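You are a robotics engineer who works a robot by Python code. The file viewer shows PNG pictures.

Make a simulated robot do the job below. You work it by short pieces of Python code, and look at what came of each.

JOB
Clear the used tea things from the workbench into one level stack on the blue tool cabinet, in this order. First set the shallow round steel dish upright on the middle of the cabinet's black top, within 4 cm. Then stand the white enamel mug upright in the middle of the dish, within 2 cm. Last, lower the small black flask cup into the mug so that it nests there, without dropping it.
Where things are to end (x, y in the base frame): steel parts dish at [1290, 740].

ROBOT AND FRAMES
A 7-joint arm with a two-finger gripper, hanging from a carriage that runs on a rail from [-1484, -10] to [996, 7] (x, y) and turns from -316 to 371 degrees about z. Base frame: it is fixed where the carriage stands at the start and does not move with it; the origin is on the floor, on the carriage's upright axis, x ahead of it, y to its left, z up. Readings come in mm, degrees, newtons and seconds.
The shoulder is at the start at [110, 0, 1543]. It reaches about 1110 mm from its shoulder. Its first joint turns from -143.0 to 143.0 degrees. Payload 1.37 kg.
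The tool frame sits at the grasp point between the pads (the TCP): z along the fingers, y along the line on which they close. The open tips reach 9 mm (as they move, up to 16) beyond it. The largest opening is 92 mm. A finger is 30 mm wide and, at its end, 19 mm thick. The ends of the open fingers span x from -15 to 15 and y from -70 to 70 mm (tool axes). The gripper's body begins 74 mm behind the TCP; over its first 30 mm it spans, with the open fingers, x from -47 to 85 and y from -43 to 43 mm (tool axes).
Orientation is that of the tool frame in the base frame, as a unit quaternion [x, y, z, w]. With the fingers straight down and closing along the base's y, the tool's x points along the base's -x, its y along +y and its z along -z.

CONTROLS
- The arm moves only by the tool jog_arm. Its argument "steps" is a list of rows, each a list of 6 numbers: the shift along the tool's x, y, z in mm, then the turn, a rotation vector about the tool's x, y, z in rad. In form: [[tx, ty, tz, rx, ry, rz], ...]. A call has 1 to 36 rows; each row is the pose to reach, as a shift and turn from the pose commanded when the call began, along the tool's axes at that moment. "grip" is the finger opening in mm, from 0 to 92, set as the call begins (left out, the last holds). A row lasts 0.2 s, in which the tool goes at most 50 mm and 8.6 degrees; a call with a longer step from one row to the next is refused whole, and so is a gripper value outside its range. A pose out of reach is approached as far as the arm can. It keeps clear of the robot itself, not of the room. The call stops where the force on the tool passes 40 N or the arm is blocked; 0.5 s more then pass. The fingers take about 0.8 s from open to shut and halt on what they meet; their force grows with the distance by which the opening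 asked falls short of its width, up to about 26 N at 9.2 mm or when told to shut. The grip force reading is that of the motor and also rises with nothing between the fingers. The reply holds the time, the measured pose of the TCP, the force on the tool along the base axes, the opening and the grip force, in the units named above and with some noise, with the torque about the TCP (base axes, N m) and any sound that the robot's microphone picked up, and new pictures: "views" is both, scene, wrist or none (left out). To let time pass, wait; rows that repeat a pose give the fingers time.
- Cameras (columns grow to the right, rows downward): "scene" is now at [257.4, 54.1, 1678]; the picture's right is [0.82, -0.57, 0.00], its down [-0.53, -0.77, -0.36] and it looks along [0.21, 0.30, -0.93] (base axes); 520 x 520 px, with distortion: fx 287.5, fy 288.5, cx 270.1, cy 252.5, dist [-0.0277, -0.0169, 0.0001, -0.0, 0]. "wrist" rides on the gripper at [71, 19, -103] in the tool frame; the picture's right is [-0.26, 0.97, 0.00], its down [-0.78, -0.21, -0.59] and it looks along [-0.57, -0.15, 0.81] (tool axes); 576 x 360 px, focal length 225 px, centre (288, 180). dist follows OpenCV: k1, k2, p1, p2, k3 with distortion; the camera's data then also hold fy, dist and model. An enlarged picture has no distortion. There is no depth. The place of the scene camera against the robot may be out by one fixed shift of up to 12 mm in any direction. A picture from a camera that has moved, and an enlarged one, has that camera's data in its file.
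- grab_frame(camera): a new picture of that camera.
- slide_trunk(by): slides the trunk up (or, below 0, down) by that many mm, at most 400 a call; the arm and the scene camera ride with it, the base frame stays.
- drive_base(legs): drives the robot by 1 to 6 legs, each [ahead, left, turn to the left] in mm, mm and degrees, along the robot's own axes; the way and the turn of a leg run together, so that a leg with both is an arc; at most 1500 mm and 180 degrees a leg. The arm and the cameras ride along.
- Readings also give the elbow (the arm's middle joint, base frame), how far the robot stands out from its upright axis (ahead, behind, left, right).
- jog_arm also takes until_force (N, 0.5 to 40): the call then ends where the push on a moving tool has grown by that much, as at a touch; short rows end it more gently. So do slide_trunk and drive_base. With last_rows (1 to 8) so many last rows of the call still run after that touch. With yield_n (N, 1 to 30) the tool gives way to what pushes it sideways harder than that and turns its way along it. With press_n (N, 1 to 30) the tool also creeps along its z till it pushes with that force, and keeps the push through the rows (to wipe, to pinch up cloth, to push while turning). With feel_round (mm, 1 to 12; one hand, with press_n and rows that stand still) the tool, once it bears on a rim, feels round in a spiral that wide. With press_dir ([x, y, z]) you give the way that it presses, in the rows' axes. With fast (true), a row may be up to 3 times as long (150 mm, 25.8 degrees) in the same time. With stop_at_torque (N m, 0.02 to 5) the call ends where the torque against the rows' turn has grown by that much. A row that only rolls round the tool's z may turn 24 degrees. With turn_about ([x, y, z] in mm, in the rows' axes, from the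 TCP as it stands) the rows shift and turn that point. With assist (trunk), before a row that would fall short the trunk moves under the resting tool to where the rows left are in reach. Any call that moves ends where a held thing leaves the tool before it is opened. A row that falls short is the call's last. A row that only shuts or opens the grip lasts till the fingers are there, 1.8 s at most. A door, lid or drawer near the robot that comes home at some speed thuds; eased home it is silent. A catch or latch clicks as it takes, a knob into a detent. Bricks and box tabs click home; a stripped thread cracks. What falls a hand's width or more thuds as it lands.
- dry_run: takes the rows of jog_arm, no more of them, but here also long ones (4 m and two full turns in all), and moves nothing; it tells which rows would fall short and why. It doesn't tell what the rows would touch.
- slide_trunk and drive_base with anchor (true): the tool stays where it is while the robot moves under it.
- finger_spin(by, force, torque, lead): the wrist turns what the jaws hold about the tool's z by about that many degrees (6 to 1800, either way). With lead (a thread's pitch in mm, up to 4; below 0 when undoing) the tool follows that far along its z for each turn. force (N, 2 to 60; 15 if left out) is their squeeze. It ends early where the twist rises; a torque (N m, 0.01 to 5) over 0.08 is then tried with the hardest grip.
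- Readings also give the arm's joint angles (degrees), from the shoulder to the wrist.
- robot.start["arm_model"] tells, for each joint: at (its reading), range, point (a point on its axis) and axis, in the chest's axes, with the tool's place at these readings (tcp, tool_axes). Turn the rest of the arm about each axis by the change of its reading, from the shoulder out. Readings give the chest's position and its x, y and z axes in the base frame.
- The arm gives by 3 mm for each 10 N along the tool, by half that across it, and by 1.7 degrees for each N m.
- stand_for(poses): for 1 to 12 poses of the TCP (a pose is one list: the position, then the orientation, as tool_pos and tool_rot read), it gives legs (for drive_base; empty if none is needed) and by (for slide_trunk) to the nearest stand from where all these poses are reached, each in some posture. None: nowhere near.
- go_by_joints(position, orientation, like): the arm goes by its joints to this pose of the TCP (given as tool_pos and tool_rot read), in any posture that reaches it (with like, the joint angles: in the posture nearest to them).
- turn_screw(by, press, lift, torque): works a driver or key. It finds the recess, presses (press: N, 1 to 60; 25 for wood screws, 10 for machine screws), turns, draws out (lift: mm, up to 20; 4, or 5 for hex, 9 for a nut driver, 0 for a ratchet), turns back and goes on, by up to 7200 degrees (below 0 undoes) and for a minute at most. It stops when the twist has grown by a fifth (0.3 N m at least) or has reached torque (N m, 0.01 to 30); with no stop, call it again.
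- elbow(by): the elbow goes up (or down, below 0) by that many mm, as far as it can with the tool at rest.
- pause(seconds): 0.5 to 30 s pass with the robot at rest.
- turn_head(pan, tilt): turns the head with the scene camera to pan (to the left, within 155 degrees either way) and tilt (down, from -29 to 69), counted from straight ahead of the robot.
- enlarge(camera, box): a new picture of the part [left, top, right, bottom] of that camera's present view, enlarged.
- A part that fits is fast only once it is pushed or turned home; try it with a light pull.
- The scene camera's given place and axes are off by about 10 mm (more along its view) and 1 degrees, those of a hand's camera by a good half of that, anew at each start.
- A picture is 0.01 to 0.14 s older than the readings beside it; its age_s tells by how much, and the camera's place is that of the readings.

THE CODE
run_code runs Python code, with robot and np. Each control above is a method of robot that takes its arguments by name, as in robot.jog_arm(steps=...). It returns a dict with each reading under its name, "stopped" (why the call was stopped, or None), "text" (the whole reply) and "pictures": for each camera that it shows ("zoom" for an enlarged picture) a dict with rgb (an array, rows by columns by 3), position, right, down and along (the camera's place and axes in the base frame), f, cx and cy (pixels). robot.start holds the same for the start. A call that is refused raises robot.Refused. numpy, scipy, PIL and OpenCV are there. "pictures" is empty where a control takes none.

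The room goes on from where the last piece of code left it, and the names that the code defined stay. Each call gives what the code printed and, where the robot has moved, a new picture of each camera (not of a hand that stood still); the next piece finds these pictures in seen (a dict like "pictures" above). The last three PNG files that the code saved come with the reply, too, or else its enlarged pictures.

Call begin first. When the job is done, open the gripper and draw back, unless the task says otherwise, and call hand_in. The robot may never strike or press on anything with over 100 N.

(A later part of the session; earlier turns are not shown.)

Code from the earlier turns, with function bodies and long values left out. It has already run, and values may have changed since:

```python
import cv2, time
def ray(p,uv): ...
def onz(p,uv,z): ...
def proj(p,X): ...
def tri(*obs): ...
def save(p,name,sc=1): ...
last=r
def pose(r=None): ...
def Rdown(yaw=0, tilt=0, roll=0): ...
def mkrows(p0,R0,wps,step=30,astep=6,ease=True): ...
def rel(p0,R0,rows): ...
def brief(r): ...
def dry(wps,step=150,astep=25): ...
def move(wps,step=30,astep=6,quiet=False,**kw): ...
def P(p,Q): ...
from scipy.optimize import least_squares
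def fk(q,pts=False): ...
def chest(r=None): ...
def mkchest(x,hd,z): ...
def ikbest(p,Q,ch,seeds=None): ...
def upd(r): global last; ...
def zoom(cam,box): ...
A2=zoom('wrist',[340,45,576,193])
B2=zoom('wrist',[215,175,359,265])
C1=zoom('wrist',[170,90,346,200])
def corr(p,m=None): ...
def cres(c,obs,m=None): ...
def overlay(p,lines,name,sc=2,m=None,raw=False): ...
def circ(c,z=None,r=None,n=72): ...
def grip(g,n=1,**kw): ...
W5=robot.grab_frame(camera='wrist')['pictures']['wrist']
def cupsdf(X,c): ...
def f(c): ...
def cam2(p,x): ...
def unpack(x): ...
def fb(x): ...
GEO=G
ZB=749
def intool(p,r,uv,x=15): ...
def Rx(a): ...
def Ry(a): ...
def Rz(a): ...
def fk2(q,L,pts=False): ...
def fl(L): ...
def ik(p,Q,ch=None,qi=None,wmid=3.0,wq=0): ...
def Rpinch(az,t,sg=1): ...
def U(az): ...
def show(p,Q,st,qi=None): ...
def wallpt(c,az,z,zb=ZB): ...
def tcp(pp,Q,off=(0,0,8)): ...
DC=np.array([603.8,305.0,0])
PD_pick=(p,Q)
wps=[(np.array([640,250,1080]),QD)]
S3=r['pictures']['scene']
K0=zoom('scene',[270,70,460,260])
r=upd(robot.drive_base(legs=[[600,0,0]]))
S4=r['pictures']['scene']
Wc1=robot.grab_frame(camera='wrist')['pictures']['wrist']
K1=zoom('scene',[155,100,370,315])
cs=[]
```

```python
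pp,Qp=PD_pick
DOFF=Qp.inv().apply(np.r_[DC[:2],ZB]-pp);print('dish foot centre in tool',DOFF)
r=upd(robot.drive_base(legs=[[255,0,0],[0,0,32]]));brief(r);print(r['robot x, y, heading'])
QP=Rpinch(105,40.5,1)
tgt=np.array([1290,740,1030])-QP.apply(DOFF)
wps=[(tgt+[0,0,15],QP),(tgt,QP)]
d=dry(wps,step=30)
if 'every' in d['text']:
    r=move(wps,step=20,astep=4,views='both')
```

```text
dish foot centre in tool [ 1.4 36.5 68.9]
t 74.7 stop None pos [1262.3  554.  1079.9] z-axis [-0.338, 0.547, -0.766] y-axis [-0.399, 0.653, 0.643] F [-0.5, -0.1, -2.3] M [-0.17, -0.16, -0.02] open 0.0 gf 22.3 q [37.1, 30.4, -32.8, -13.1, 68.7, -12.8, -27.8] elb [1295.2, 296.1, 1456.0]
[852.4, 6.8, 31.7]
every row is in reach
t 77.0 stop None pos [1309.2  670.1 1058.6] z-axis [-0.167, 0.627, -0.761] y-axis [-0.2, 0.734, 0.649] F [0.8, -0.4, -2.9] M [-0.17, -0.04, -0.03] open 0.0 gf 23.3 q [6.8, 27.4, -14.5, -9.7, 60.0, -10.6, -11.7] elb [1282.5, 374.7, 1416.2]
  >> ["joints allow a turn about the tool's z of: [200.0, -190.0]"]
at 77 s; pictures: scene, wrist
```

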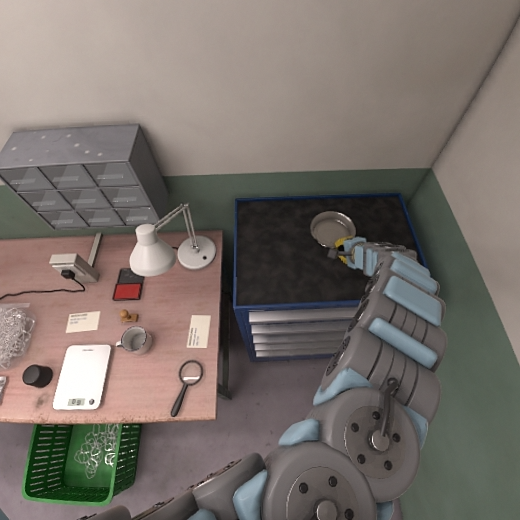

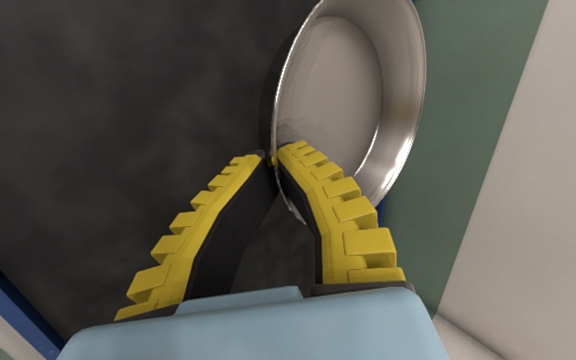

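```python
r=upd(robot.slide_trunk(by=-45,until_force=3));brief(r)
if not r['stopped']:
    p,Q=pose();t=np.array([1290,740,945])-QP.apply(DOFF)
    r=move([(t,QP)],step=1.5,until_force=2.5)
r=upd(robot.pause(seconds=1));brief(r)
p,Q=pose();print('foot',p+Q.apply(DOFF))
```

```text
t 80.6 stop None pos [1310.4  670.5 1013.3] z-axis [-0.169, 0.627, -0.761] y-axis [-0.2, 0.734, 0.649] F [-0.1, -0.1, -2.6] M [-0.19, -0.01, 0.04] open 0.0 gf 23.0 q [5.5, 27.8, -13.8, -10.2, 62.0, -10.6, -13.5] elb [1282.0, 380.1, 1371.7]
t 84.8 stop stopped in row 18: the force on the tool changed by as much as was asked; the commanded pose now lies on the row's line, as far along as the tool got pos [1309.9  668.3  989.7] z-axis [-0.169, 0.627, -0.761] y-axis [-0.2, 0.734, 0.649] F [-0.7, -1.0, -3.0] M [-0.22, -0.04, -0.02] open 0.0 gf 22.9 q [2.1, 26.2, -10.9, -8.8, 58.8, -11.1, -12.7] elb [1277.2, 377.3, 1350.8]
  >> ["joints allow a turn about the tool's z of: [190.0, -190.0]", "stopped in row 18: the force on the tool changed by as much as was asked; the commanded pose now lies on the row's line, as far along as the tool got"]
t 85.8 stop None pos [1310.9  667.9  990.8] z-axis [-0.169, 0.627, -0.761] y-axis [-0.2, 0.734, 0.649] F [-0.9, 0.0, -2.8] M [-0.2, -0.08, 0.01] open 0.0 gf 22.9 q [1.8, 26.2, -10.7, -8.8, 58.6, -11.1, -12.6] elb [1277.2, 377.3, 1350.8]
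  >> ['mean force: [0.02, -0.29, -2.87]']
foot [1290.6  737.5  962.1]
at 86 s; pictures: scene, wrist
```

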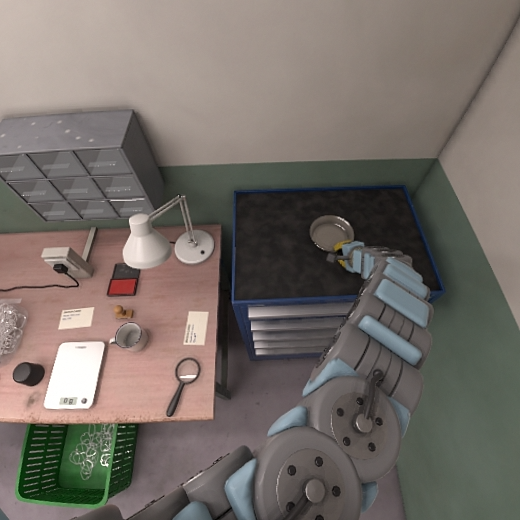

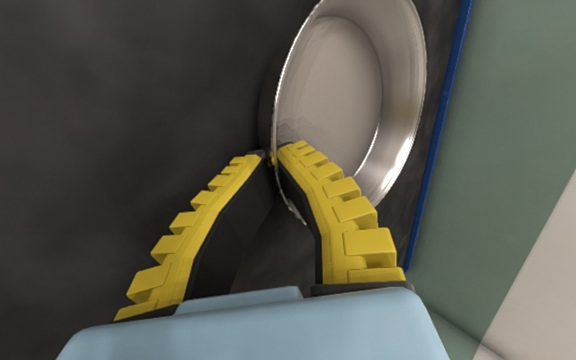

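```python
import re
def meanF(r):
    m=re.search(r'mean force: \[(.*?)\]',r['text']);return np.array(eval(m.group(1))) if m else np.array(r['contact_force'])
def nudge(d,n=1,hold=3,**kw):
    p,Q=pose();v=Q.inv().apply(d)
    rows=[list(map(float,v*(i+1)/n))+[0,0,0] for i in range(n)];rows+=[rows[-1]]*hold
    return upd(robot.jog_arm(steps=rows,**kw))
for i in range(10):
    r=nudge([0,0,-1]);r=upd(robot.pause(seconds=.6));F=meanF(r);p,Q=pose();print(p+Q.apply(DOFF),F,r['moment'])
    if F[2]>-.5: break
```

```text
[1290.6  737.8  961.8] [ 0.5 -1.1 -0.5] [-0.17, -0.1, -0.01]
[1289.4  739.3  960.5] [-0.1 -1.2  1.3] [-0.12, -0.04, 0.02]
at 89 s; pictures: scene, wrist
```

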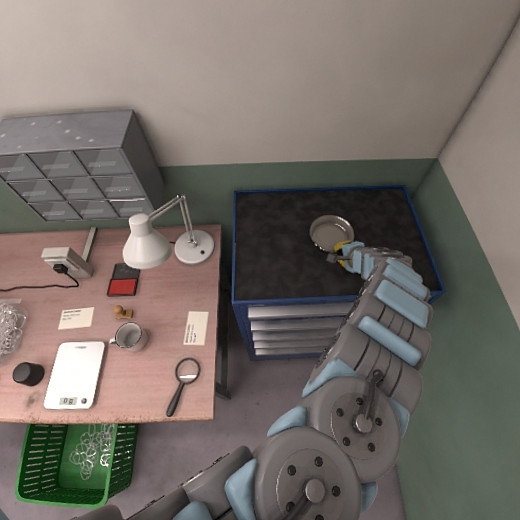

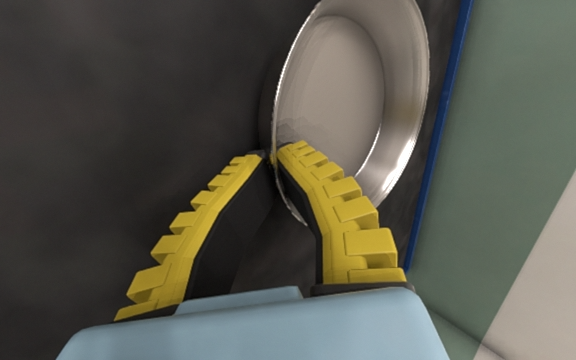

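```python
r=grip(8,3);r=grip(17,3);brief(r)
p,Q=pose()
up=np.array([0,0,1.])-.31*U(105)
r=move([(p+up*30,Q)],step=5,until_force=4)
r=move([(p+up*30+[0,0,50],Q)],step=15,views='both')
E3=zoom('scene',[290,190,380,280])
```

```text
t 91.1 stop None pos [1309.1  670.   988.9] z-axis [-0.168, 0.625, -0.762] y-axis [-0.198, 0.736, 0.647] F [0.1, 0.5, 0.8] M [-0.01, -0.01, -0.02] open 18.7 gf 3.0 q [1.7, 26.2, -10.6, -8.7, 58.5, -11.1, -12.5] elb [1277.3, 377.0, 1347.6]
  >> ['mean force: [0.19, -0.1, -0.19]', "joints allow a turn about the tool's z of: [190.0, -190.0]"]
t 93.0 stop None pos [1313.1  661.7 1017.9] z-axis [-0.165, 0.626, -0.762] y-axis [-0.197, 0.736, 0.647] F [0.8, -1.0, 0.1] M [-0.02, 0.04, 0.02] open 18.7 gf 2.9 q [9.3, 28.1, -16.0, -10.6, 63.4, -10.4, -14.5] elb [1288.5, 369.1, 1380.5]
  >> ["joints allow a turn about the tool's z of: [200.0, -190.0]"]
t 94.4 stop None pos [1310.   660.5 1069.1] z-axis [-0.165, 0.626, -0.762] y-axis [-0.197, 0.736, 0.647] F [-0.5, -0.6, -0.3] M [-0.02, 0.04, 0.01] open 18.7 gf 3.2 q [16.9, 31.1, -23.1, -12.3, 70.7, -10.3, -13.0] elb [1285.9, 366.3, 1429.8]
  >> ["joints allow a turn about the tool's z of: [200.0, -200.0]"]
at 94 s; pictures: scene, wrist, 113_zoom.png
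```

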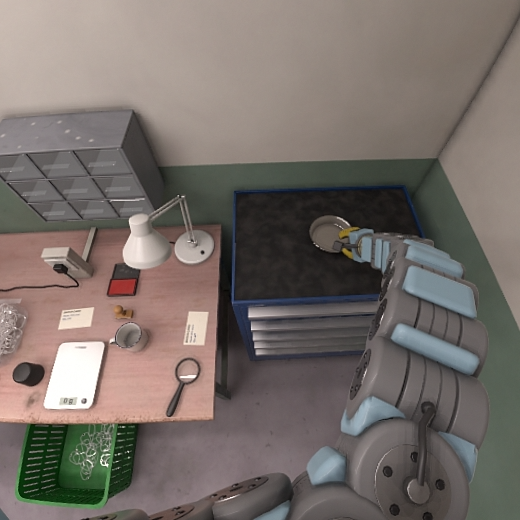

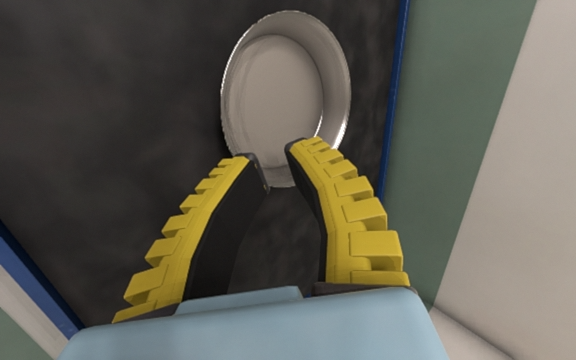

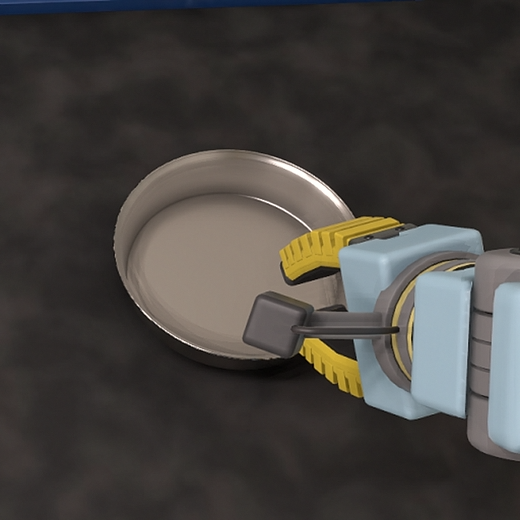

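```python
ZC=960
G1=zoom('wrist',[130,0,450,200])
c=np.array([1289.5,739.5,ZC+42.5,74])
overlay(G1,[(circ(c),'red'),(circ(c,ZC+14.3,62.6),'lime')],'e3.png')
# handle direction of the mug
print(tri((corr(B2),(1002/2,365/2)),(corr(C1),(908/2,580/2))),onz(corr(W5),(70,177),800))
```

```text
(array([514.8, 443.7, 807.7]), [2.0, 2.0]) [536.3 454.9 800. ]
at 94 s; pictures: e3.png
```

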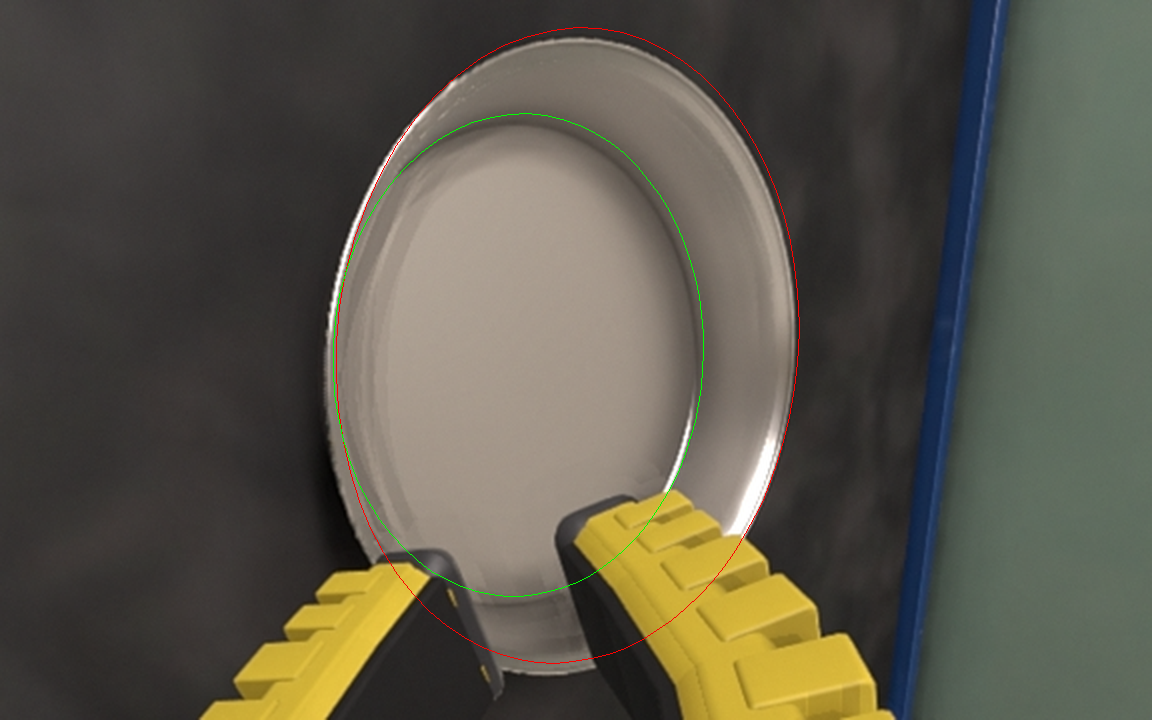

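```python
DISH=np.array([1292,738.5])
print('lamp top',tri((S4,(104,244)),(S3,(277,158))),'shade',tri((S4,(122,270)),(S3,(281,184))))
r=upd(robot.slide_trunk(by=30))
r=move([((1260,560,1090),Rpinch(110,30,1))],step=30)
r=upd(robot.drive_base(legs=[[0,0,-31.7],[-800,0,0]]));brief(r);print(r['robot x, y, heading'],r['chest position'])
MC=np.array([584.7,464,0])
for az in(70,90):
  for st in[(50,0,1458),(50,0,1400),(150,0,1458),(100,20,1458),(200,0,1458)]:
        q=show(np.r_[MC[:2],808]-42*U(az),Rpinch(az,23,1),st,[20,20,-20,0,10,-20,0])
```

```text
lamp top (array([ 725.2,  671.8, 1187.7]), [3.7, 3.7]) shade (array([ 720.2,  635.9, 1094.9]), [1.7, 1.7])
t 101.5 stop None pos [1261.8  561.8 1087.8] z-axis [-0.175, 0.467, -0.867] y-axis [-0.298, 0.814, 0.499] F [0.6, 0.4, -0.2] M [0.0, 0.01, 0.01] open 18.7 gf 3.4 q [17.2, 6.4, -30.1, 20.7, -27.2, -34.4, 8.8] elb [1106.0, 331.6, 1302.7]
  >> ["joints allow a turn about the tool's z of: [160.0, -210.0]"]
t 107.4 stop None pos [ 692.3  261.9 1088.9] z-axis [0.095, 0.491, -0.866] y-axis [0.17, 0.849, 0.501] F [0.6, -0.3, -0.5] M [-0.03, 0.01, 0.0] open 18.7 gf 3.2 q [17.0, 6.4, -30.1, 20.8, -27.4, -34.5, 8.6] elb [439.6, 145.6, 1300.8]
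[53.4, -3.7, 0.1] [52.1, 1.0, 1612.5]
(50, 0, 1458) [570. 425. 808.] [  7.5  26.5 -31.7 -13.  -15.4  -3.9  88.2] 0.1 0.88 elb [ 457.  143. 1298.] wr [ 532.  321. 1060.]
(50, 0, 1400) [570. 425. 808.] [  1.2  33.2 -35.6 -17.   77.6  -2.9  15.9] 0.3 1.0 elb [ 440.  187. 1316.] wr [ 531.  324. 1061.]
(150, 0, 1458) [570. 425. 808.] [ -0.4  28.8 -36.  -16.8 -81.1  -1.1 172. ] 17.6 1.0 elb [ 520.  196. 1325.] wr [ 549.  338. 1057.]
(100, 20, 1458) [570. 425. 808.] [ 28.   29.  -36.  -17.    3.1   0.5  80.2] 6.5 1.0 elb [ 489.  193. 1326.] wr [ 539.  328. 1058.]
(200, 0, 1458) [570. 425. 808.] [ -4.8  28.2 -36.  -17.  -77.6  -1.8 172. ] 37.4 1.0 elb [ 552.  215. 1319.] wr [ 562.  355. 1049.]
(50, 0, 1458) [585. 422. 808.] [ 10.8  24.2 -28.8  -9.4   4.1  -8.9  40.1] 0.1 0.8 elb [ 465.  115. 1269.] wr [ 578.  310. 1058.]
(50, 0, 1400) [585. 422. 808.] [  9.6  30.2 -33.5 -13.   35.6  -7.4  26.2] 0.2 0.93 elb [ 469.  137. 1286.] wr [ 579.  312. 1059.]
(150, 0, 1458) [585. 422. 808.] [  4.7  28.9 -35.6 -16.5  73.5  -2.1  -6.3] 0.2 0.99 elb [ 539.  171. 1326.] wr [ 583.  315. 1061.]
(100, 20, 1458) [585. 422. 808.] [ 32.4  28.  -33.7 -15.1  42.5  -3.8  13.4] 0.2 0.94 elb [ 508.  162. 1316.] wr [ 581.  314. 1061.]
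(200, 0, 1458) [585. 422. 808.] [  1.5  28.4 -36.  -17.   90.3  -1.4 -20.2] 19.2 1.0 elb [ 574.  188. 1320.] wr [ 599.  327. 1050.]
at 107 s; pictures: scene, wrist
```

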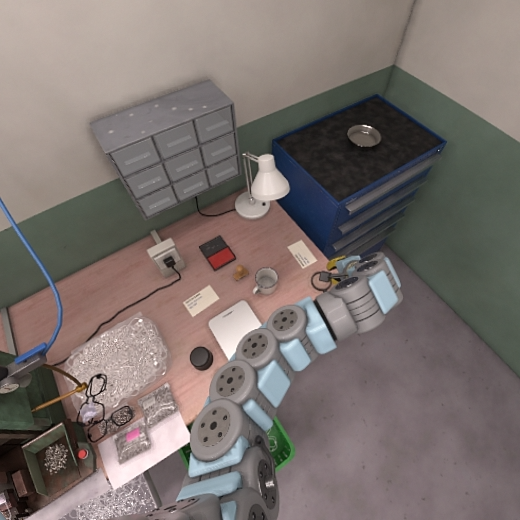

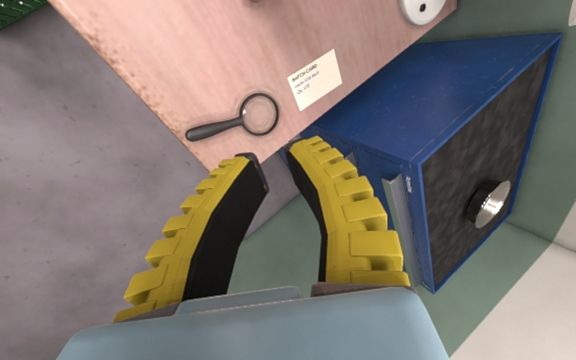

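```python
r=upd(robot.drive_base(legs=[[-70,0,0]]))
r=upd(robot.slide_trunk(by=-165));brief(r);print(r['chest position'])
QM=Rpinch(90,23,1)
def mugpt(c,az,z,rr=39.5):
    p=np.array([c[0],c[1],0.])-rr*U(az);p[2]=z;return p
wps=[((600,380,920),QM),(tcp(mugpt(MC,90,855),QM),QM)]
d=dry(wps,step=30)
if 'every' in d['text']:
    r=move(wps,grip=24,views='both')
    E3=zoom('wrist',[160,40,432,210])
    overlay(E3,[(circ(GEO['mugrim']),'red'),(circ(GEO['mugfloor']),'lime'),(np.array([mugpt(MC,90,z) for z in(800,855)]),'cyan')],'e3.png')
```

```text
t 111.3 stop None pos [621.6 260.8 923.2] z-axis [0.095, 0.491, -0.866] y-axis [0.17, 0.849, 0.501] F [0.4, -0.3, -0.5] M [-0.04, -0.01, 0.02] open 18.7 gf 3.4 q [16.9, 6.4, -30.2, 20.8, -27.5, -34.5, 8.6] elb [372.6, 147.1, 1135.2]
[-15.9, -1.7, 1447.7]
every row is in reach
t 113.8 stop None pos [586.7 421.9 863.9] z-axis [0.0, 0.392, -0.92] y-axis [0.002, 0.92, 0.392] F [-0.1, -0.2, 0.7] M [0.0, 0.02, 0.0] open 24.5 gf 2.9 q [12.5, 13.0, -28.7, 8.5, -20.9, -26.1, 29.9] elb [404.4, 190.2, 1137.8]
  >> ["joints allow a turn about the tool's z of: [140.0, -210.0]"]
at 114 s; pictures: scene, wrist, e3.png
```

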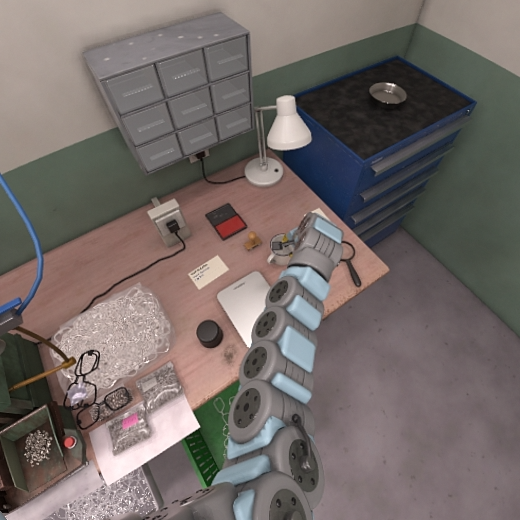

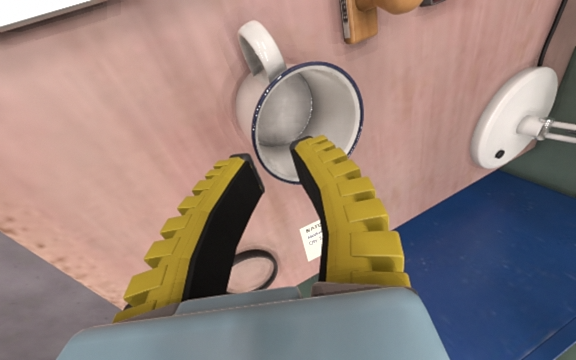

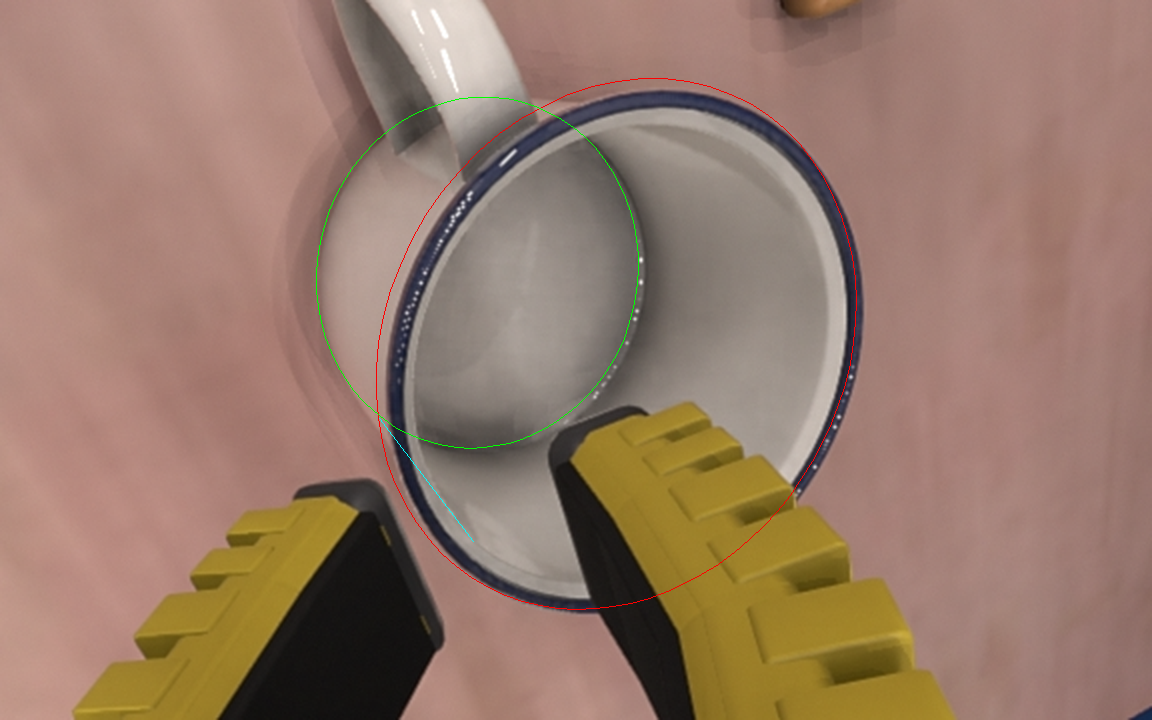

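```python
o=least_squares(lambda c:cres(np.r_[c,44.1],[(E3,[(665,90),(863,305),(590,613),(388,395)])]),[585,464,828]);print(o.x,o.fun)
MC=np.array([586,465.5,0])
r=move([(tcp(mugpt(MC,90,835,39.5),QM),QM),(tcp(mugpt(MC,90,801,38.7),QM),QM)],step=6,until_force=3)
print(tcp(mugpt(MC,90,801,38.7),QM))
if not r['stopped']:
    r=grip(14,2);r=grip(0,4);brief(r)
    p,Q=pose();PM_pick=(p,Q)
    r=move([(p+[0,0,14],Q)],step=4)
    r=upd(robot.pause(seconds=1));brief(r)
    Ea=zoom('wrist',[190,20,510,220]);p2,_=pose()
    c=np.r_[MC[:2],828.5,44.1];c[:3]+=p2-p
    overlay(Ea,[(circ(c),'red'),(circ(c,c[2]-76.7,39.2),'lime')],'e3.png')
```

```text
[586.6 465.4 828.2] [-0.1  0.1 -0.1  0.1]
t 116.9 stop None pos [586.3 424.3 807.8] z-axis [0.0, 0.392, -0.92] y-axis [0.002, 0.92, 0.392] F [0.3, -0.5, 0.5] M [0.01, -0.01, -0.02] open 24.5 gf 3.1 q [8.1, 15.8, -23.8, 4.1, -10.8, -21.1, 31.8] elb [428.4, 183.7, 1125.6]
  >> ["joints allow a turn about the tool's z of: [140.0, -200.0]"]
[586.  423.7 808.4]
t 118.8 stop None pos [585.3 423.2 808. ] z-axis [-0.002, 0.39, -0.921] y-axis [0.0, 0.921, 0.39] F [-0.3, -1.3, -0.5] M [-0.08, 0.02, 0.03] open 0.0 gf 22.0 q [8.0, 15.9, -23.8, 4.1, -10.8, -21.1, 31.9] elb [429.8, 182.7, 1125.1]
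  >> ['mean force: [-0.06, 0.12, 0.14]', "joints allow a turn about the tool's z of: [140.0, -200.0]"]
t 120.4 stop None pos [585.7 423.6 821.2] z-axis [-0.002, 0.39, -0.921] y-axis [0.0, 0.921, 0.39] F [0.8, 0.1, -1.3] M [-0.03, -0.03, 0.01] open 0.0 gf 22.1 q [9.8, 15.1, -25.2, 5.2, -13.8, -22.4, 31.8] elb [420.5, 186.1, 1126.3]
  >> ["joints allow a turn about the tool's z of: [140.0, -200.0]"]
t 121.4 stop None pos [585.8 423.6 821.2] z-axis [-0.002, 0.39, -0.921] y-axis [0.0, 0.921, 0.39] F [-0.4, -1.1, -1.8] M [-0.08, 0.01, 0.02] open 0.0 gf 21.8 q [9.8, 15.1, -25.2, 5.2, -13.8, -22.4, 31.8] elb [421.1, 183.0, 1126.1]
  >> ['mean force: [-0.07, 0.09, -1.26]']
at 121 s; pictures: scene, wrist, e3.png
```

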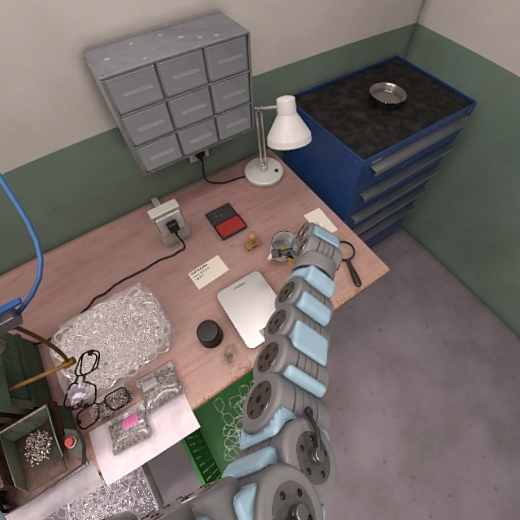

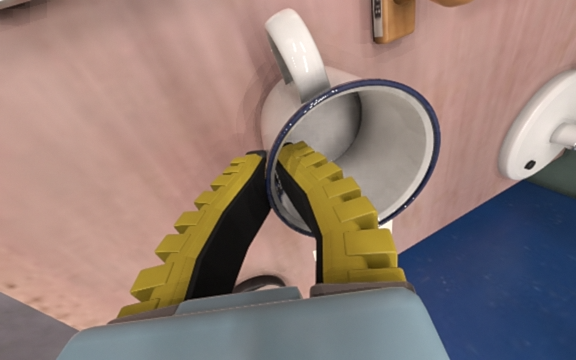

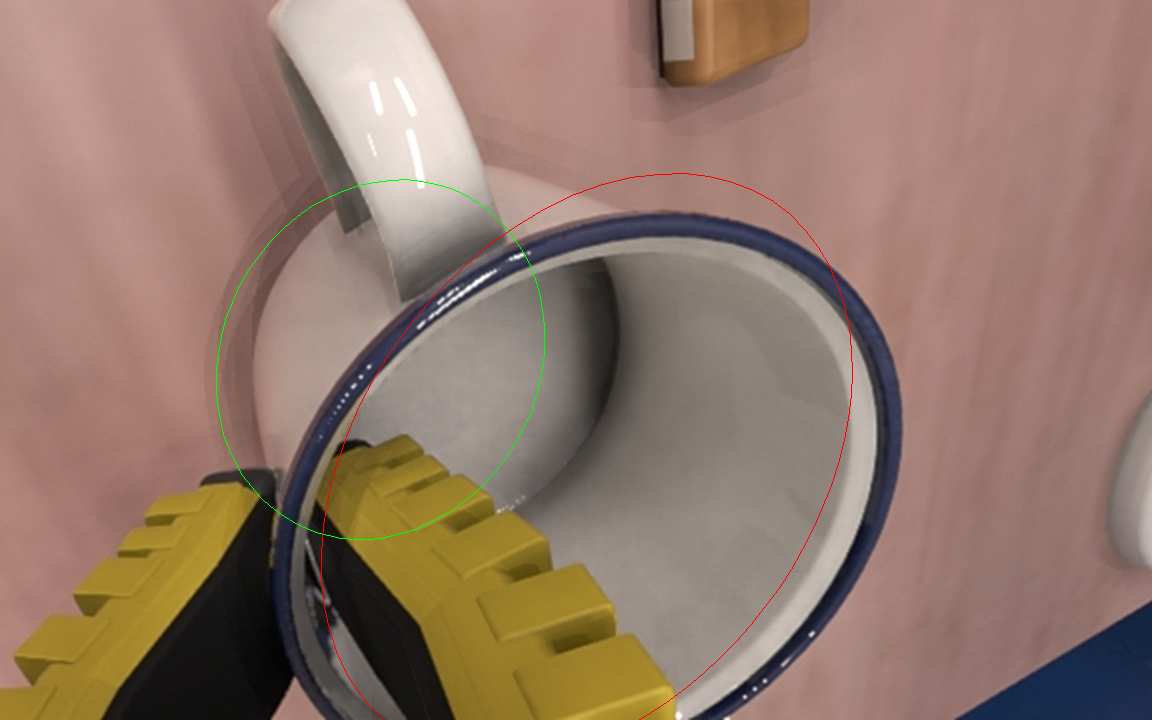

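```python
def bluepts(p,thr=14,roi=None):
    a=cv2.GaussianBlur(p['rgb'],(3,3),0).astype(int)
    m=(a[...,2]-a[...,0]>thr)&(a[...,2]-a[...,1]>thr-2)&(a.sum(2)<330)&(a[...,1]-a[...,0]<.45*(a[...,2]-a[...,0]))
    v,u=np.nonzero(m);return np.stack([u,v],1).astype(float)
def rays(p,uv):
    q=corr(p);d=np.array(q['along'])+((uv[:,:1]-q['cx'])/q['f'])*q['right']+((uv[:,1:]-q['cy'])/q['f'])*q['down']
    return q['position'],d/np.linalg.norm(d,axis=1)[:,None]
def ringres(x,o_,d_,rr):
    n=np.array([x[3],x[4],1.]);n/=np.linalg.norm(n)
    t=((x[:3]-o_)@n)/(d_@n);X=o_+t[:,None]*d_
    return np.linalg.norm(X-x[:3],axis=1)-rr
def fitrim(p,x0,rr=42.9,tilt=True,gate=12):
    uv=bluepts(p);o_,d_=rays(p,uv);x=np.array(x0,float)
    for g in(gate,5,3.5):
        k=np.abs(ringres(x,o_,d_,rr))<g
        if tilt: o=least_squares(ringres,x,args=(o_,d_[k],rr),loss='soft_l1');x=o.x
        else: o=least_squares(lambda y:ringres(np.r_[y,x[3:]],o_,d_[k],rr),x[:3],loss='soft_l1');x[:3]=o.x
    return x,k.sum(),np.std(o.fun)
def circ3(c,n,rr,N=72):
    n=np.array(n)/np.linalg.norm(n);a=np.cross(n,[1,0,0]);a/=np.linalg.norm(a);b=np.cross(n,a);t=np.linspace(0,2*np.pi,N+1)
    return np.array(c)+rr*(np.cos(t)[:,None]*a+np.sin(t)[:,None]*b)
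for pic in(E3,C1,B2,A2): x,n,sd=fitrim(pic,[586,465,828,0,0]);print(np.round(x,3).tolist(),n,sd)
x,n,sd=fitrim(Ea,[586,461,851,0,-.2]);print(np.round(x,3).tolist(),n,sd)
nn=np.array([x[3],x[4],1]);nn/=np.linalg.norm(nn)
overlay(Ea,[(circ3(x[:3],nn,42.9),'red'),(circ3(x[:3]-76.5*nn,nn,39.2),'lime')],'e3.png')
```

```text
[586.628, 465.394, 827.882, 0.012, 0.001] 2181 0.43976372267891917
[584.608, 464.956, 828.556, -0.004, 0.002] 2336 0.4023056109798809
[583.207, 465.687, 826.224, 0.001, 0.007] 2357 0.5847018370525587
[586.035, 465.179, 827.578, 0.008, 0.003] 2467 0.5695961941795812
[587.404, 458.52, 847.522, 0.013, -0.216] 4543 0.5939237352932821
at 121 s; pictures: e3.png
```

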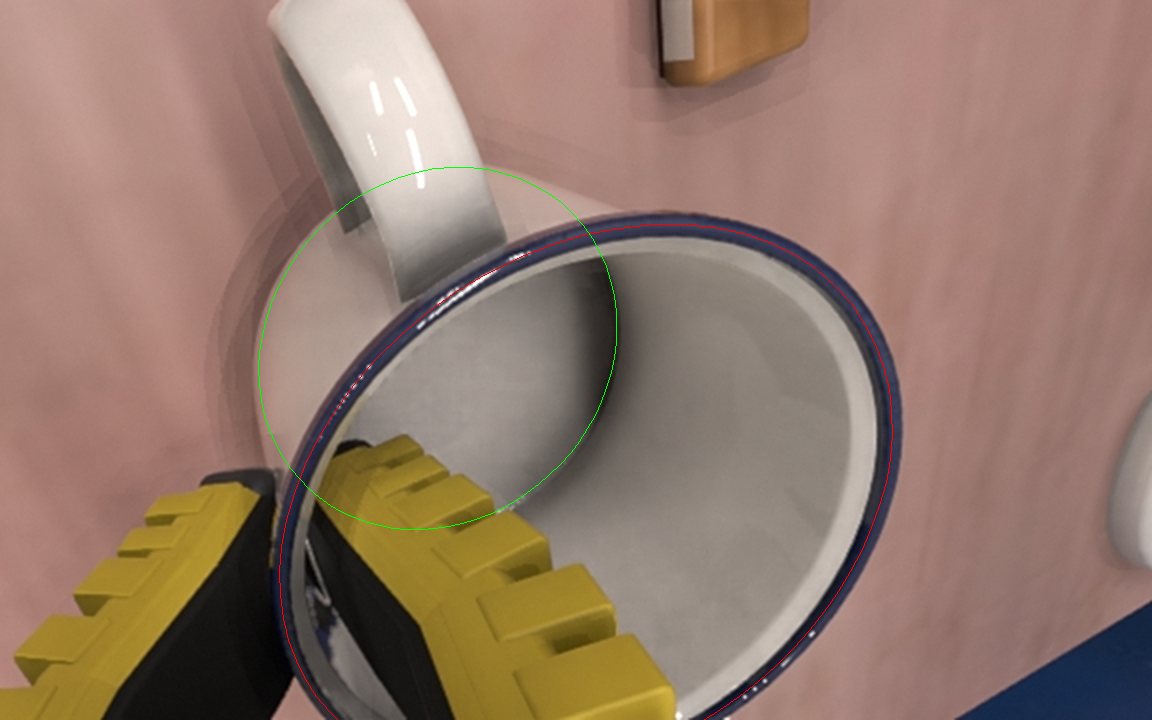

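```python
p,Q=pose();QM2=Rpinch(90,11,1)
r=move([(p+[0,0,40],Q),(p+[15,-25,70],QM2)],step=12,astep=3)
r=upd(robot.slide_trunk(by=195));print(r['chest position'],r['trunk travel left (down, up)'])
wps=[((680,290,1105),QM2)]
d=dry(wps,step=30)
if 'every' in d['text']:
    r=move(wps,step=20,views='both')
    Eb=zoom('wrist',[190,20,510,260]);p,Q=pose()
    x,n,sd=fitrim(Eb,np.r_[p+[0,40,20],0,0]);print(np.round(x,3).tolist(),n,sd)
```

```text
t 123.8 stop None pos [600.6 398.1 893.9] z-axis [0.002, 0.191, -0.982] y-axis [-0.0, 0.982, 0.191] F [0.4, -0.7, -1.2] M [-0.05, 0.0, -0.01] open 0.0 gf 22.0 q [9.0, 16.4, -28.5, 7.4, -24.8, -28.9, 38.1] elb [426.6, 204.0, 1176.4]
  >> ["joints allow a turn about the tool's z of: [140.0, -220.0]"]
[-14.5, -1.0, 1630.0] [-549.0, 32.0]
every row is in reach
t 128.4 stop None pos [ 681.   290.5 1105.3] z-axis [0.002, 0.193, -0.981] y-axis [-0.0, 0.981, 0.193] F [0.1, -0.5, -1.2] M [-0.04, 0.0, 0.03] open 0.0 gf 22.4 q [15.8, 18.2, -25.3, 7.7, -16.9, -30.3, 26.7] elb [479.1, 135.2, 1383.0]
  >> ["joints allow a turn about the tool's z of: [150.0, -200.0]"]
[681.259, 329.848, 1123.948, 0.052, -0.242] 6985 1.758475664218937
at 128 s; pictures: scene, wrist, 137_zoom.png
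```

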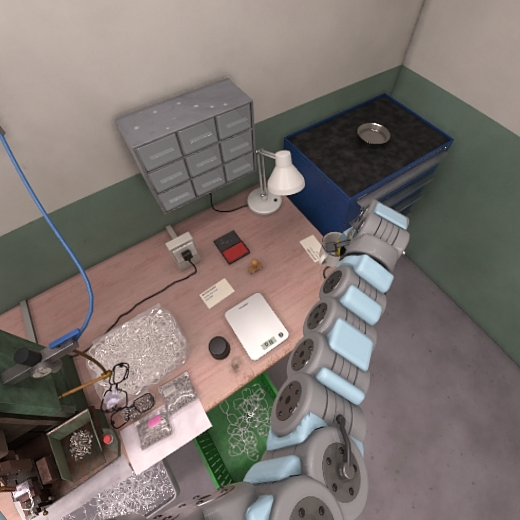

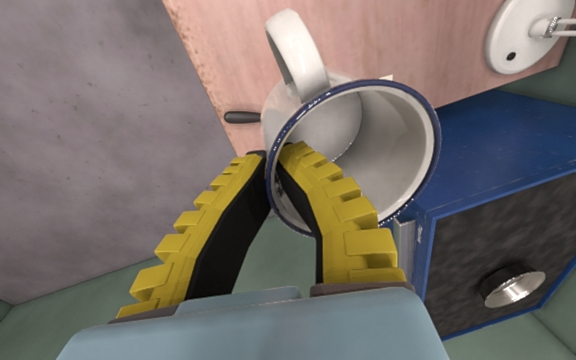

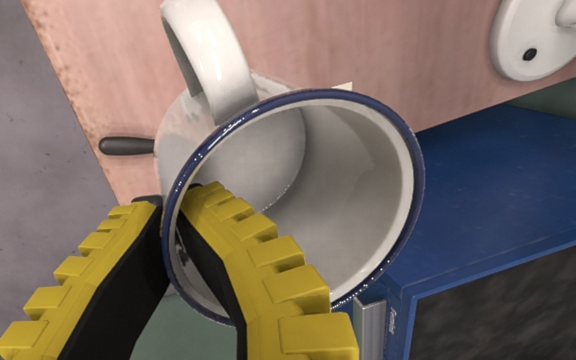

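```python
def rail(dx):
    h=np.radians(last['robot x, y, heading'][2]-.39);return [dx*np.cos(h),-dx*np.sin(h),0]
r=upd(robot.drive_base(legs=[[730,0,0],[0,0,25]]));brief(r);print(r['robot x, y, heading'])
r=upd(robot.drive_base(legs=[rail(180),[0,0,12]]));brief(r);print(r['robot x, y, heading'])
Eb=zoom('wrist',[190,20,510,260]);p,Q=pose()
x,n,sd=fitrim(Eb,np.r_[p+Q.apply(PM_pick[1].inv().apply([1.6,35,26.3])),0,0],gate=5);print(np.round(x,3).tolist(),n,sd)
```

```text
t 133.5 stop None pos [1229.   558.5 1105.2] z-axis [-0.074, 0.173, -0.982] y-axis [-0.407, 0.894, 0.189] F [-0.2, 0.3, -1.9] M [-0.07, -0.05, -0.02] open 0.0 gf 22.3 q [15.6, 18.3, -25.3, 7.7, -16.9, -30.3, 26.9] elb [1111.4, 332.9, 1383.3]
[714.0, 2.8, 24.4]
t 135.9 stop None pos [1283.8  655.7 1105.8] z-axis [-0.112, 0.156, -0.981] y-axis [-0.585, 0.788, 0.192] F [-0.4, 2.1, -2.1] M [-0.06, -0.04, 0.0] open 0.0 gf 21.9 q [15.7, 18.3, -25.3, 7.7, -16.7, -30.3, 26.8] elb [1215.1, 413.9, 1385.4]
[899.1, 5.9, 36.8]
[1261.412, 687.026, 1122.509, 0.012, -0.007] 3750 0.6653037633992405
at 136 s; pictures: scene, wrist, 141_zoom.png
```

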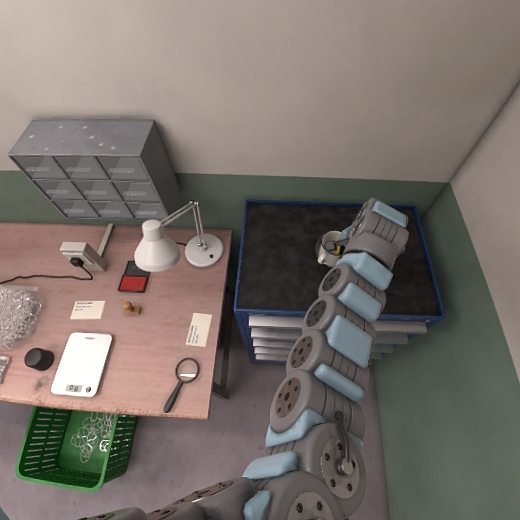

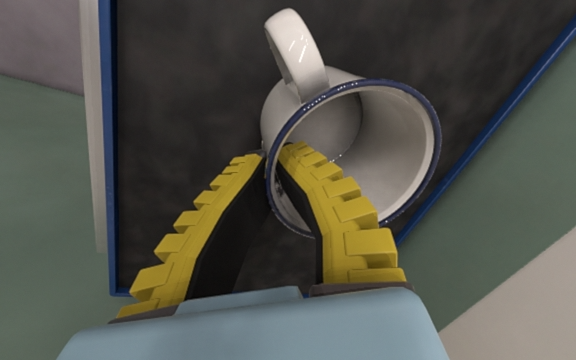

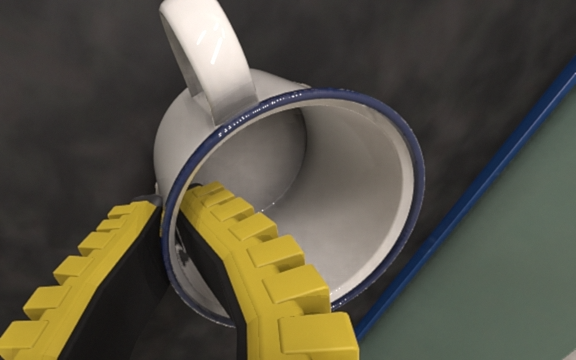

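```python
nn=np.array([x[3],x[4],1]);nn/=np.linalg.norm(nn)
MRIM=Q.inv().apply(x[:3]-p);MAX=Q.inv().apply(nn);MBASE=MRIM-79*MAX;print(MRIM,np.round(MAX,3).tolist(),MBASE)
QM3=Rpinch(100,10.7,1)
t=np.r_[DISH,1040]-QM3.apply(MBASE)
t2=np.r_[DISH,1012]-QM3.apply(MBASE)
d=dry([(t,QM3),(t2,QM3),(t2-[0,0,45],QM3)],step=30)
r=move([(t,QM3)],step=15,astep=4)
r=upd(robot.slide_trunk(by=-30));brief(r)
Eb=zoom('wrist',[150,20,470,220]);p,Q=pose();print(p+Q.apply(MBASE))
c=np.r_[DISH,ZC+42.5,74]
overlay(Eb,[(circ(c),'red'),(circ(c,ZC+14.3,62.6),'lime')],'e3.png')
```

```text
[-0.7 41.  -9. ] [-0.008, 0.18, -0.984] [-0.1 26.8 68.7]
every row is in reach
t 137.9 stop None pos [1297.5  699.8 1102.8] z-axis [-0.032, 0.183, -0.983] y-axis [-0.169, 0.968, 0.186] F [-0.1, 0.2, -1.1] M [-0.1, -0.01, 0.04] open 0.0 gf 22.1 q [1.8, 21.2, -17.2, 5.7, -8.5, -27.3, 56.0] elb [1218.5, 444.8, 1398.0]
  >> ["joints allow a turn about the tool's z of: [120.0, -230.0]"]
t 139.0 stop None pos [1297.   699.4 1074.2] z-axis [-0.032, 0.183, -0.983] y-axis [-0.171, 0.968, 0.186] F [0.0, 0.7, -1.4] M [-0.06, 0.01, 0.01] open 0.0 gf 22.2 q [1.8, 21.4, -17.1, 5.5, -8.2, -27.0, 56.0] elb [1222.3, 443.9, 1370.1]
[1290.3  737.9 1011.7]
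at 139 s; pictures: scene, wrist, e3.png
```

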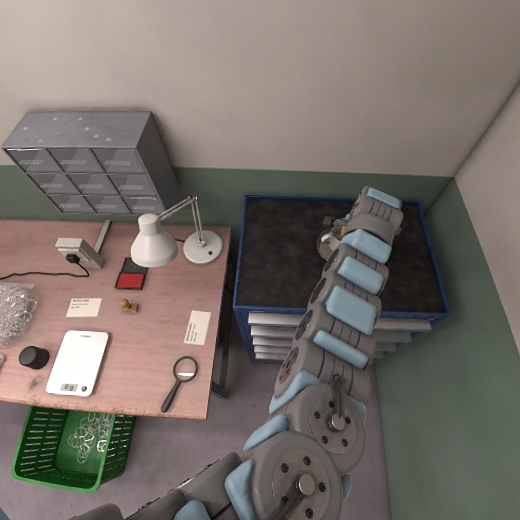

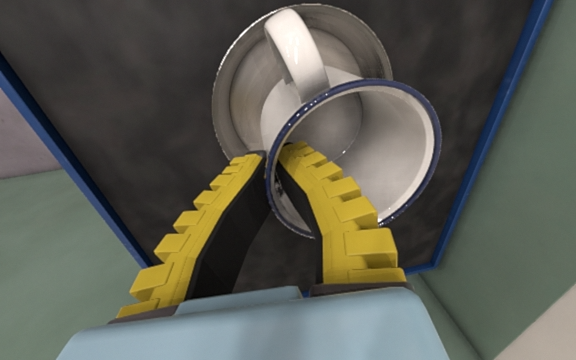

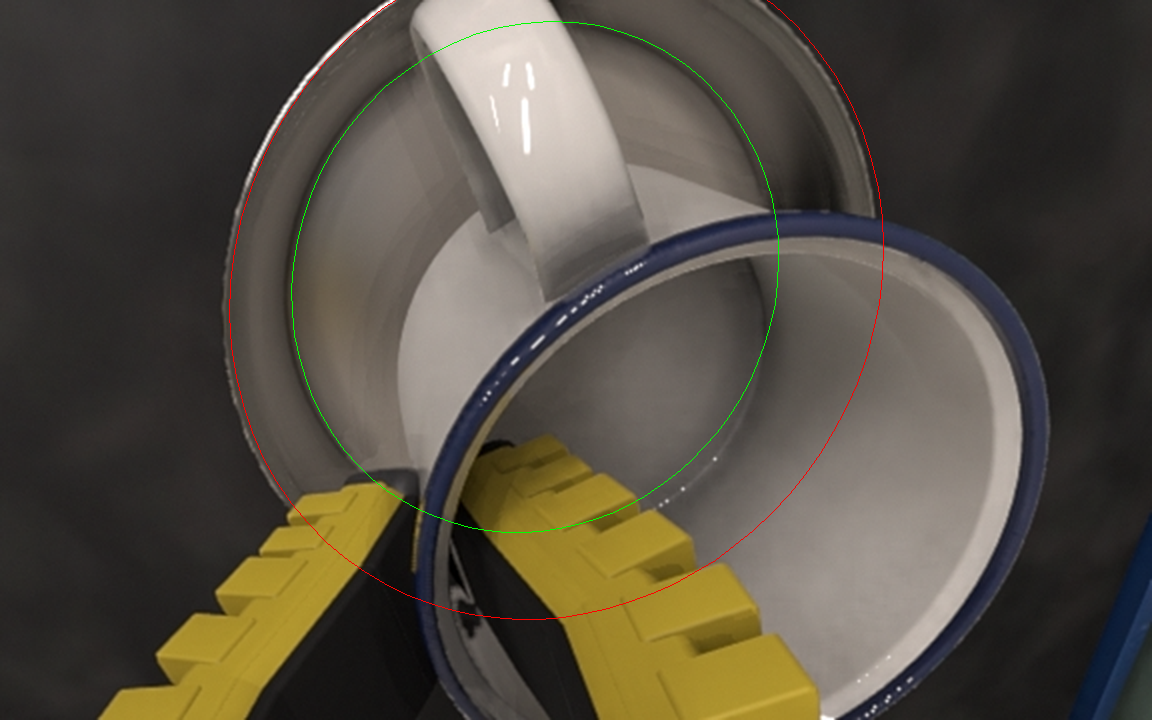

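```python
r=nudge([1.5,-1,-31],n=12,hold=1,until_force=3);brief(r)
if not r['stopped']:
  for i in range(14):
    r=nudge([0,0,-1],hold=1);r=upd(robot.pause(seconds=.6));F=meanF(r);p,Q=pose();print(p+Q.apply(MBASE),F,r['moment'])
    if F[2]>0: break
```

```text
t 141.9 stop None pos [1298.1  697.2 1041.8] z-axis [-0.034, 0.183, -0.983] y-axis [-0.171, 0.968, 0.186] F [-0.6, 0.0, -1.3] M [-0.05, -0.03, -0.02] open 0.0 gf 22.2 q [-1.6, 22.5, -14.4, 2.6, -4.6, -23.9, 55.6] elb [1225.5, 451.3, 1365.2]
  >> ["joints allow a turn about the tool's z of: [120.0, -220.0]"]
[1291.4  736.4  977.5] [-0.1 -0.6 -1.2] [-0.03, -0.04, 0.0]
[1292.9  736.8  976.6] [-0.2 -0.1 -1.5] [-0.05, -0.03, -0.03]
[1291.3  737.1  975.3] [-0.1  0.1 -1.2] [-0.05, -0.01, 0.01]
[1291.1  737.6  975.5] [-0.1 -0.1 -1.7] [-0.04, -0.02, 0.0]
[1292.3  736.2  974. ] [-0.4  0.2 -1.3] [-0.06, -0.02, -0.01]
[1291.4  736.6  973.2] [-0.2 -0.  -1.5] [-0.06, -0.05, -0.01]
[1292.5  736.4  971.7] [-0.1 -0.1 -1.1] [-0.04, 0.02, 0.01]
[1293.   737.7  971.1] [ 0.2 -0.2 -0.1] [-0.06, -0.01, 0.0]
[1293.1  737.7  970.8] [-0.2 -0.3  2.2] [-0.08, 0.02, -0.01]
at 153 s; pictures: scene, wrist
```

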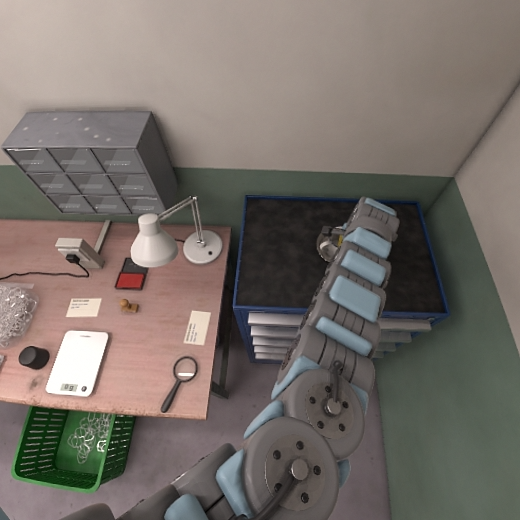

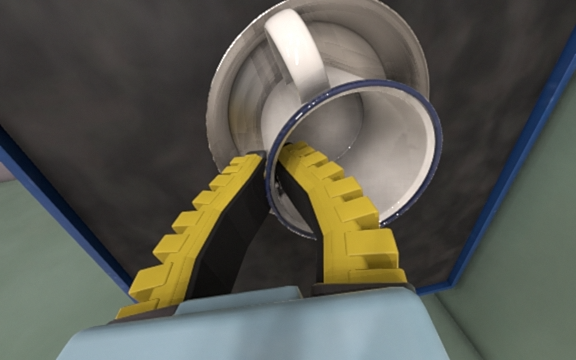

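```python
r=grip(8,3);r=grip(22,3);brief(r)
r=nudge([0,0,50],n=10,hold=1,until_force=3);brief(r)
r=upd(robot.slide_trunk(by=35))
r=grip(60,3,views='both')
Ec=zoom('wrist',[140,0,460,200])
x,n,sd=fitrim(Ec,[1292.5,737.5,1050,0,0],gate=6);print(np.round(x,3).tolist(),n,sd)
c=np.r_[1292.5,737,ZC+42.5,74]
overlay(Ec,[(circ(c),'red'),(circ(c,ZC+13,62.6),'lime'),(circ3(x[:3],[x[3],x[4],1],42.9),'yellow')],'e3.png')
```

```text
t 155.3 stop None pos [1299.   699.1 1031.9] z-axis [-0.03, 0.183, -0.983] y-axis [-0.171, 0.968, 0.186] F [-0.4, -0.4, 0.4] M [-0.03, 0.0, 0.01] open 23.7 gf 2.9 q [-3.5, 22.9, -13.1, 1.8, -3.2, -23.0, 55.1] elb [1227.0, 454.5, 1366.1]
  >> ['mean force: [-0.13, 0.03, -0.17]', "joints allow a turn about the tool's z of: [120.0, -220.0]"]
t 158.0 stop None pos [1298.9  698.8 1083.5] z-axis [-0.03, 0.183, -0.983] y-axis [-0.171, 0.968, 0.186] F [-0.2, -0.1, -0.5] M [0.03, 0.02, 0.03] open 23.7 gf 2.9 q [2.4, 21.1, -17.6, 6.3, -9.0, -27.9, 55.8] elb [1219.8, 446.8, 1370.1]
  >> ["joints allow a turn about the tool's z of: [120.0, -230.0]"]
[1292.259, 737.826, 1051.228, 0.014, 0.005] 1907 0.5021731799926487
at 160 s; pictures: scene, wrist, e3.png
```

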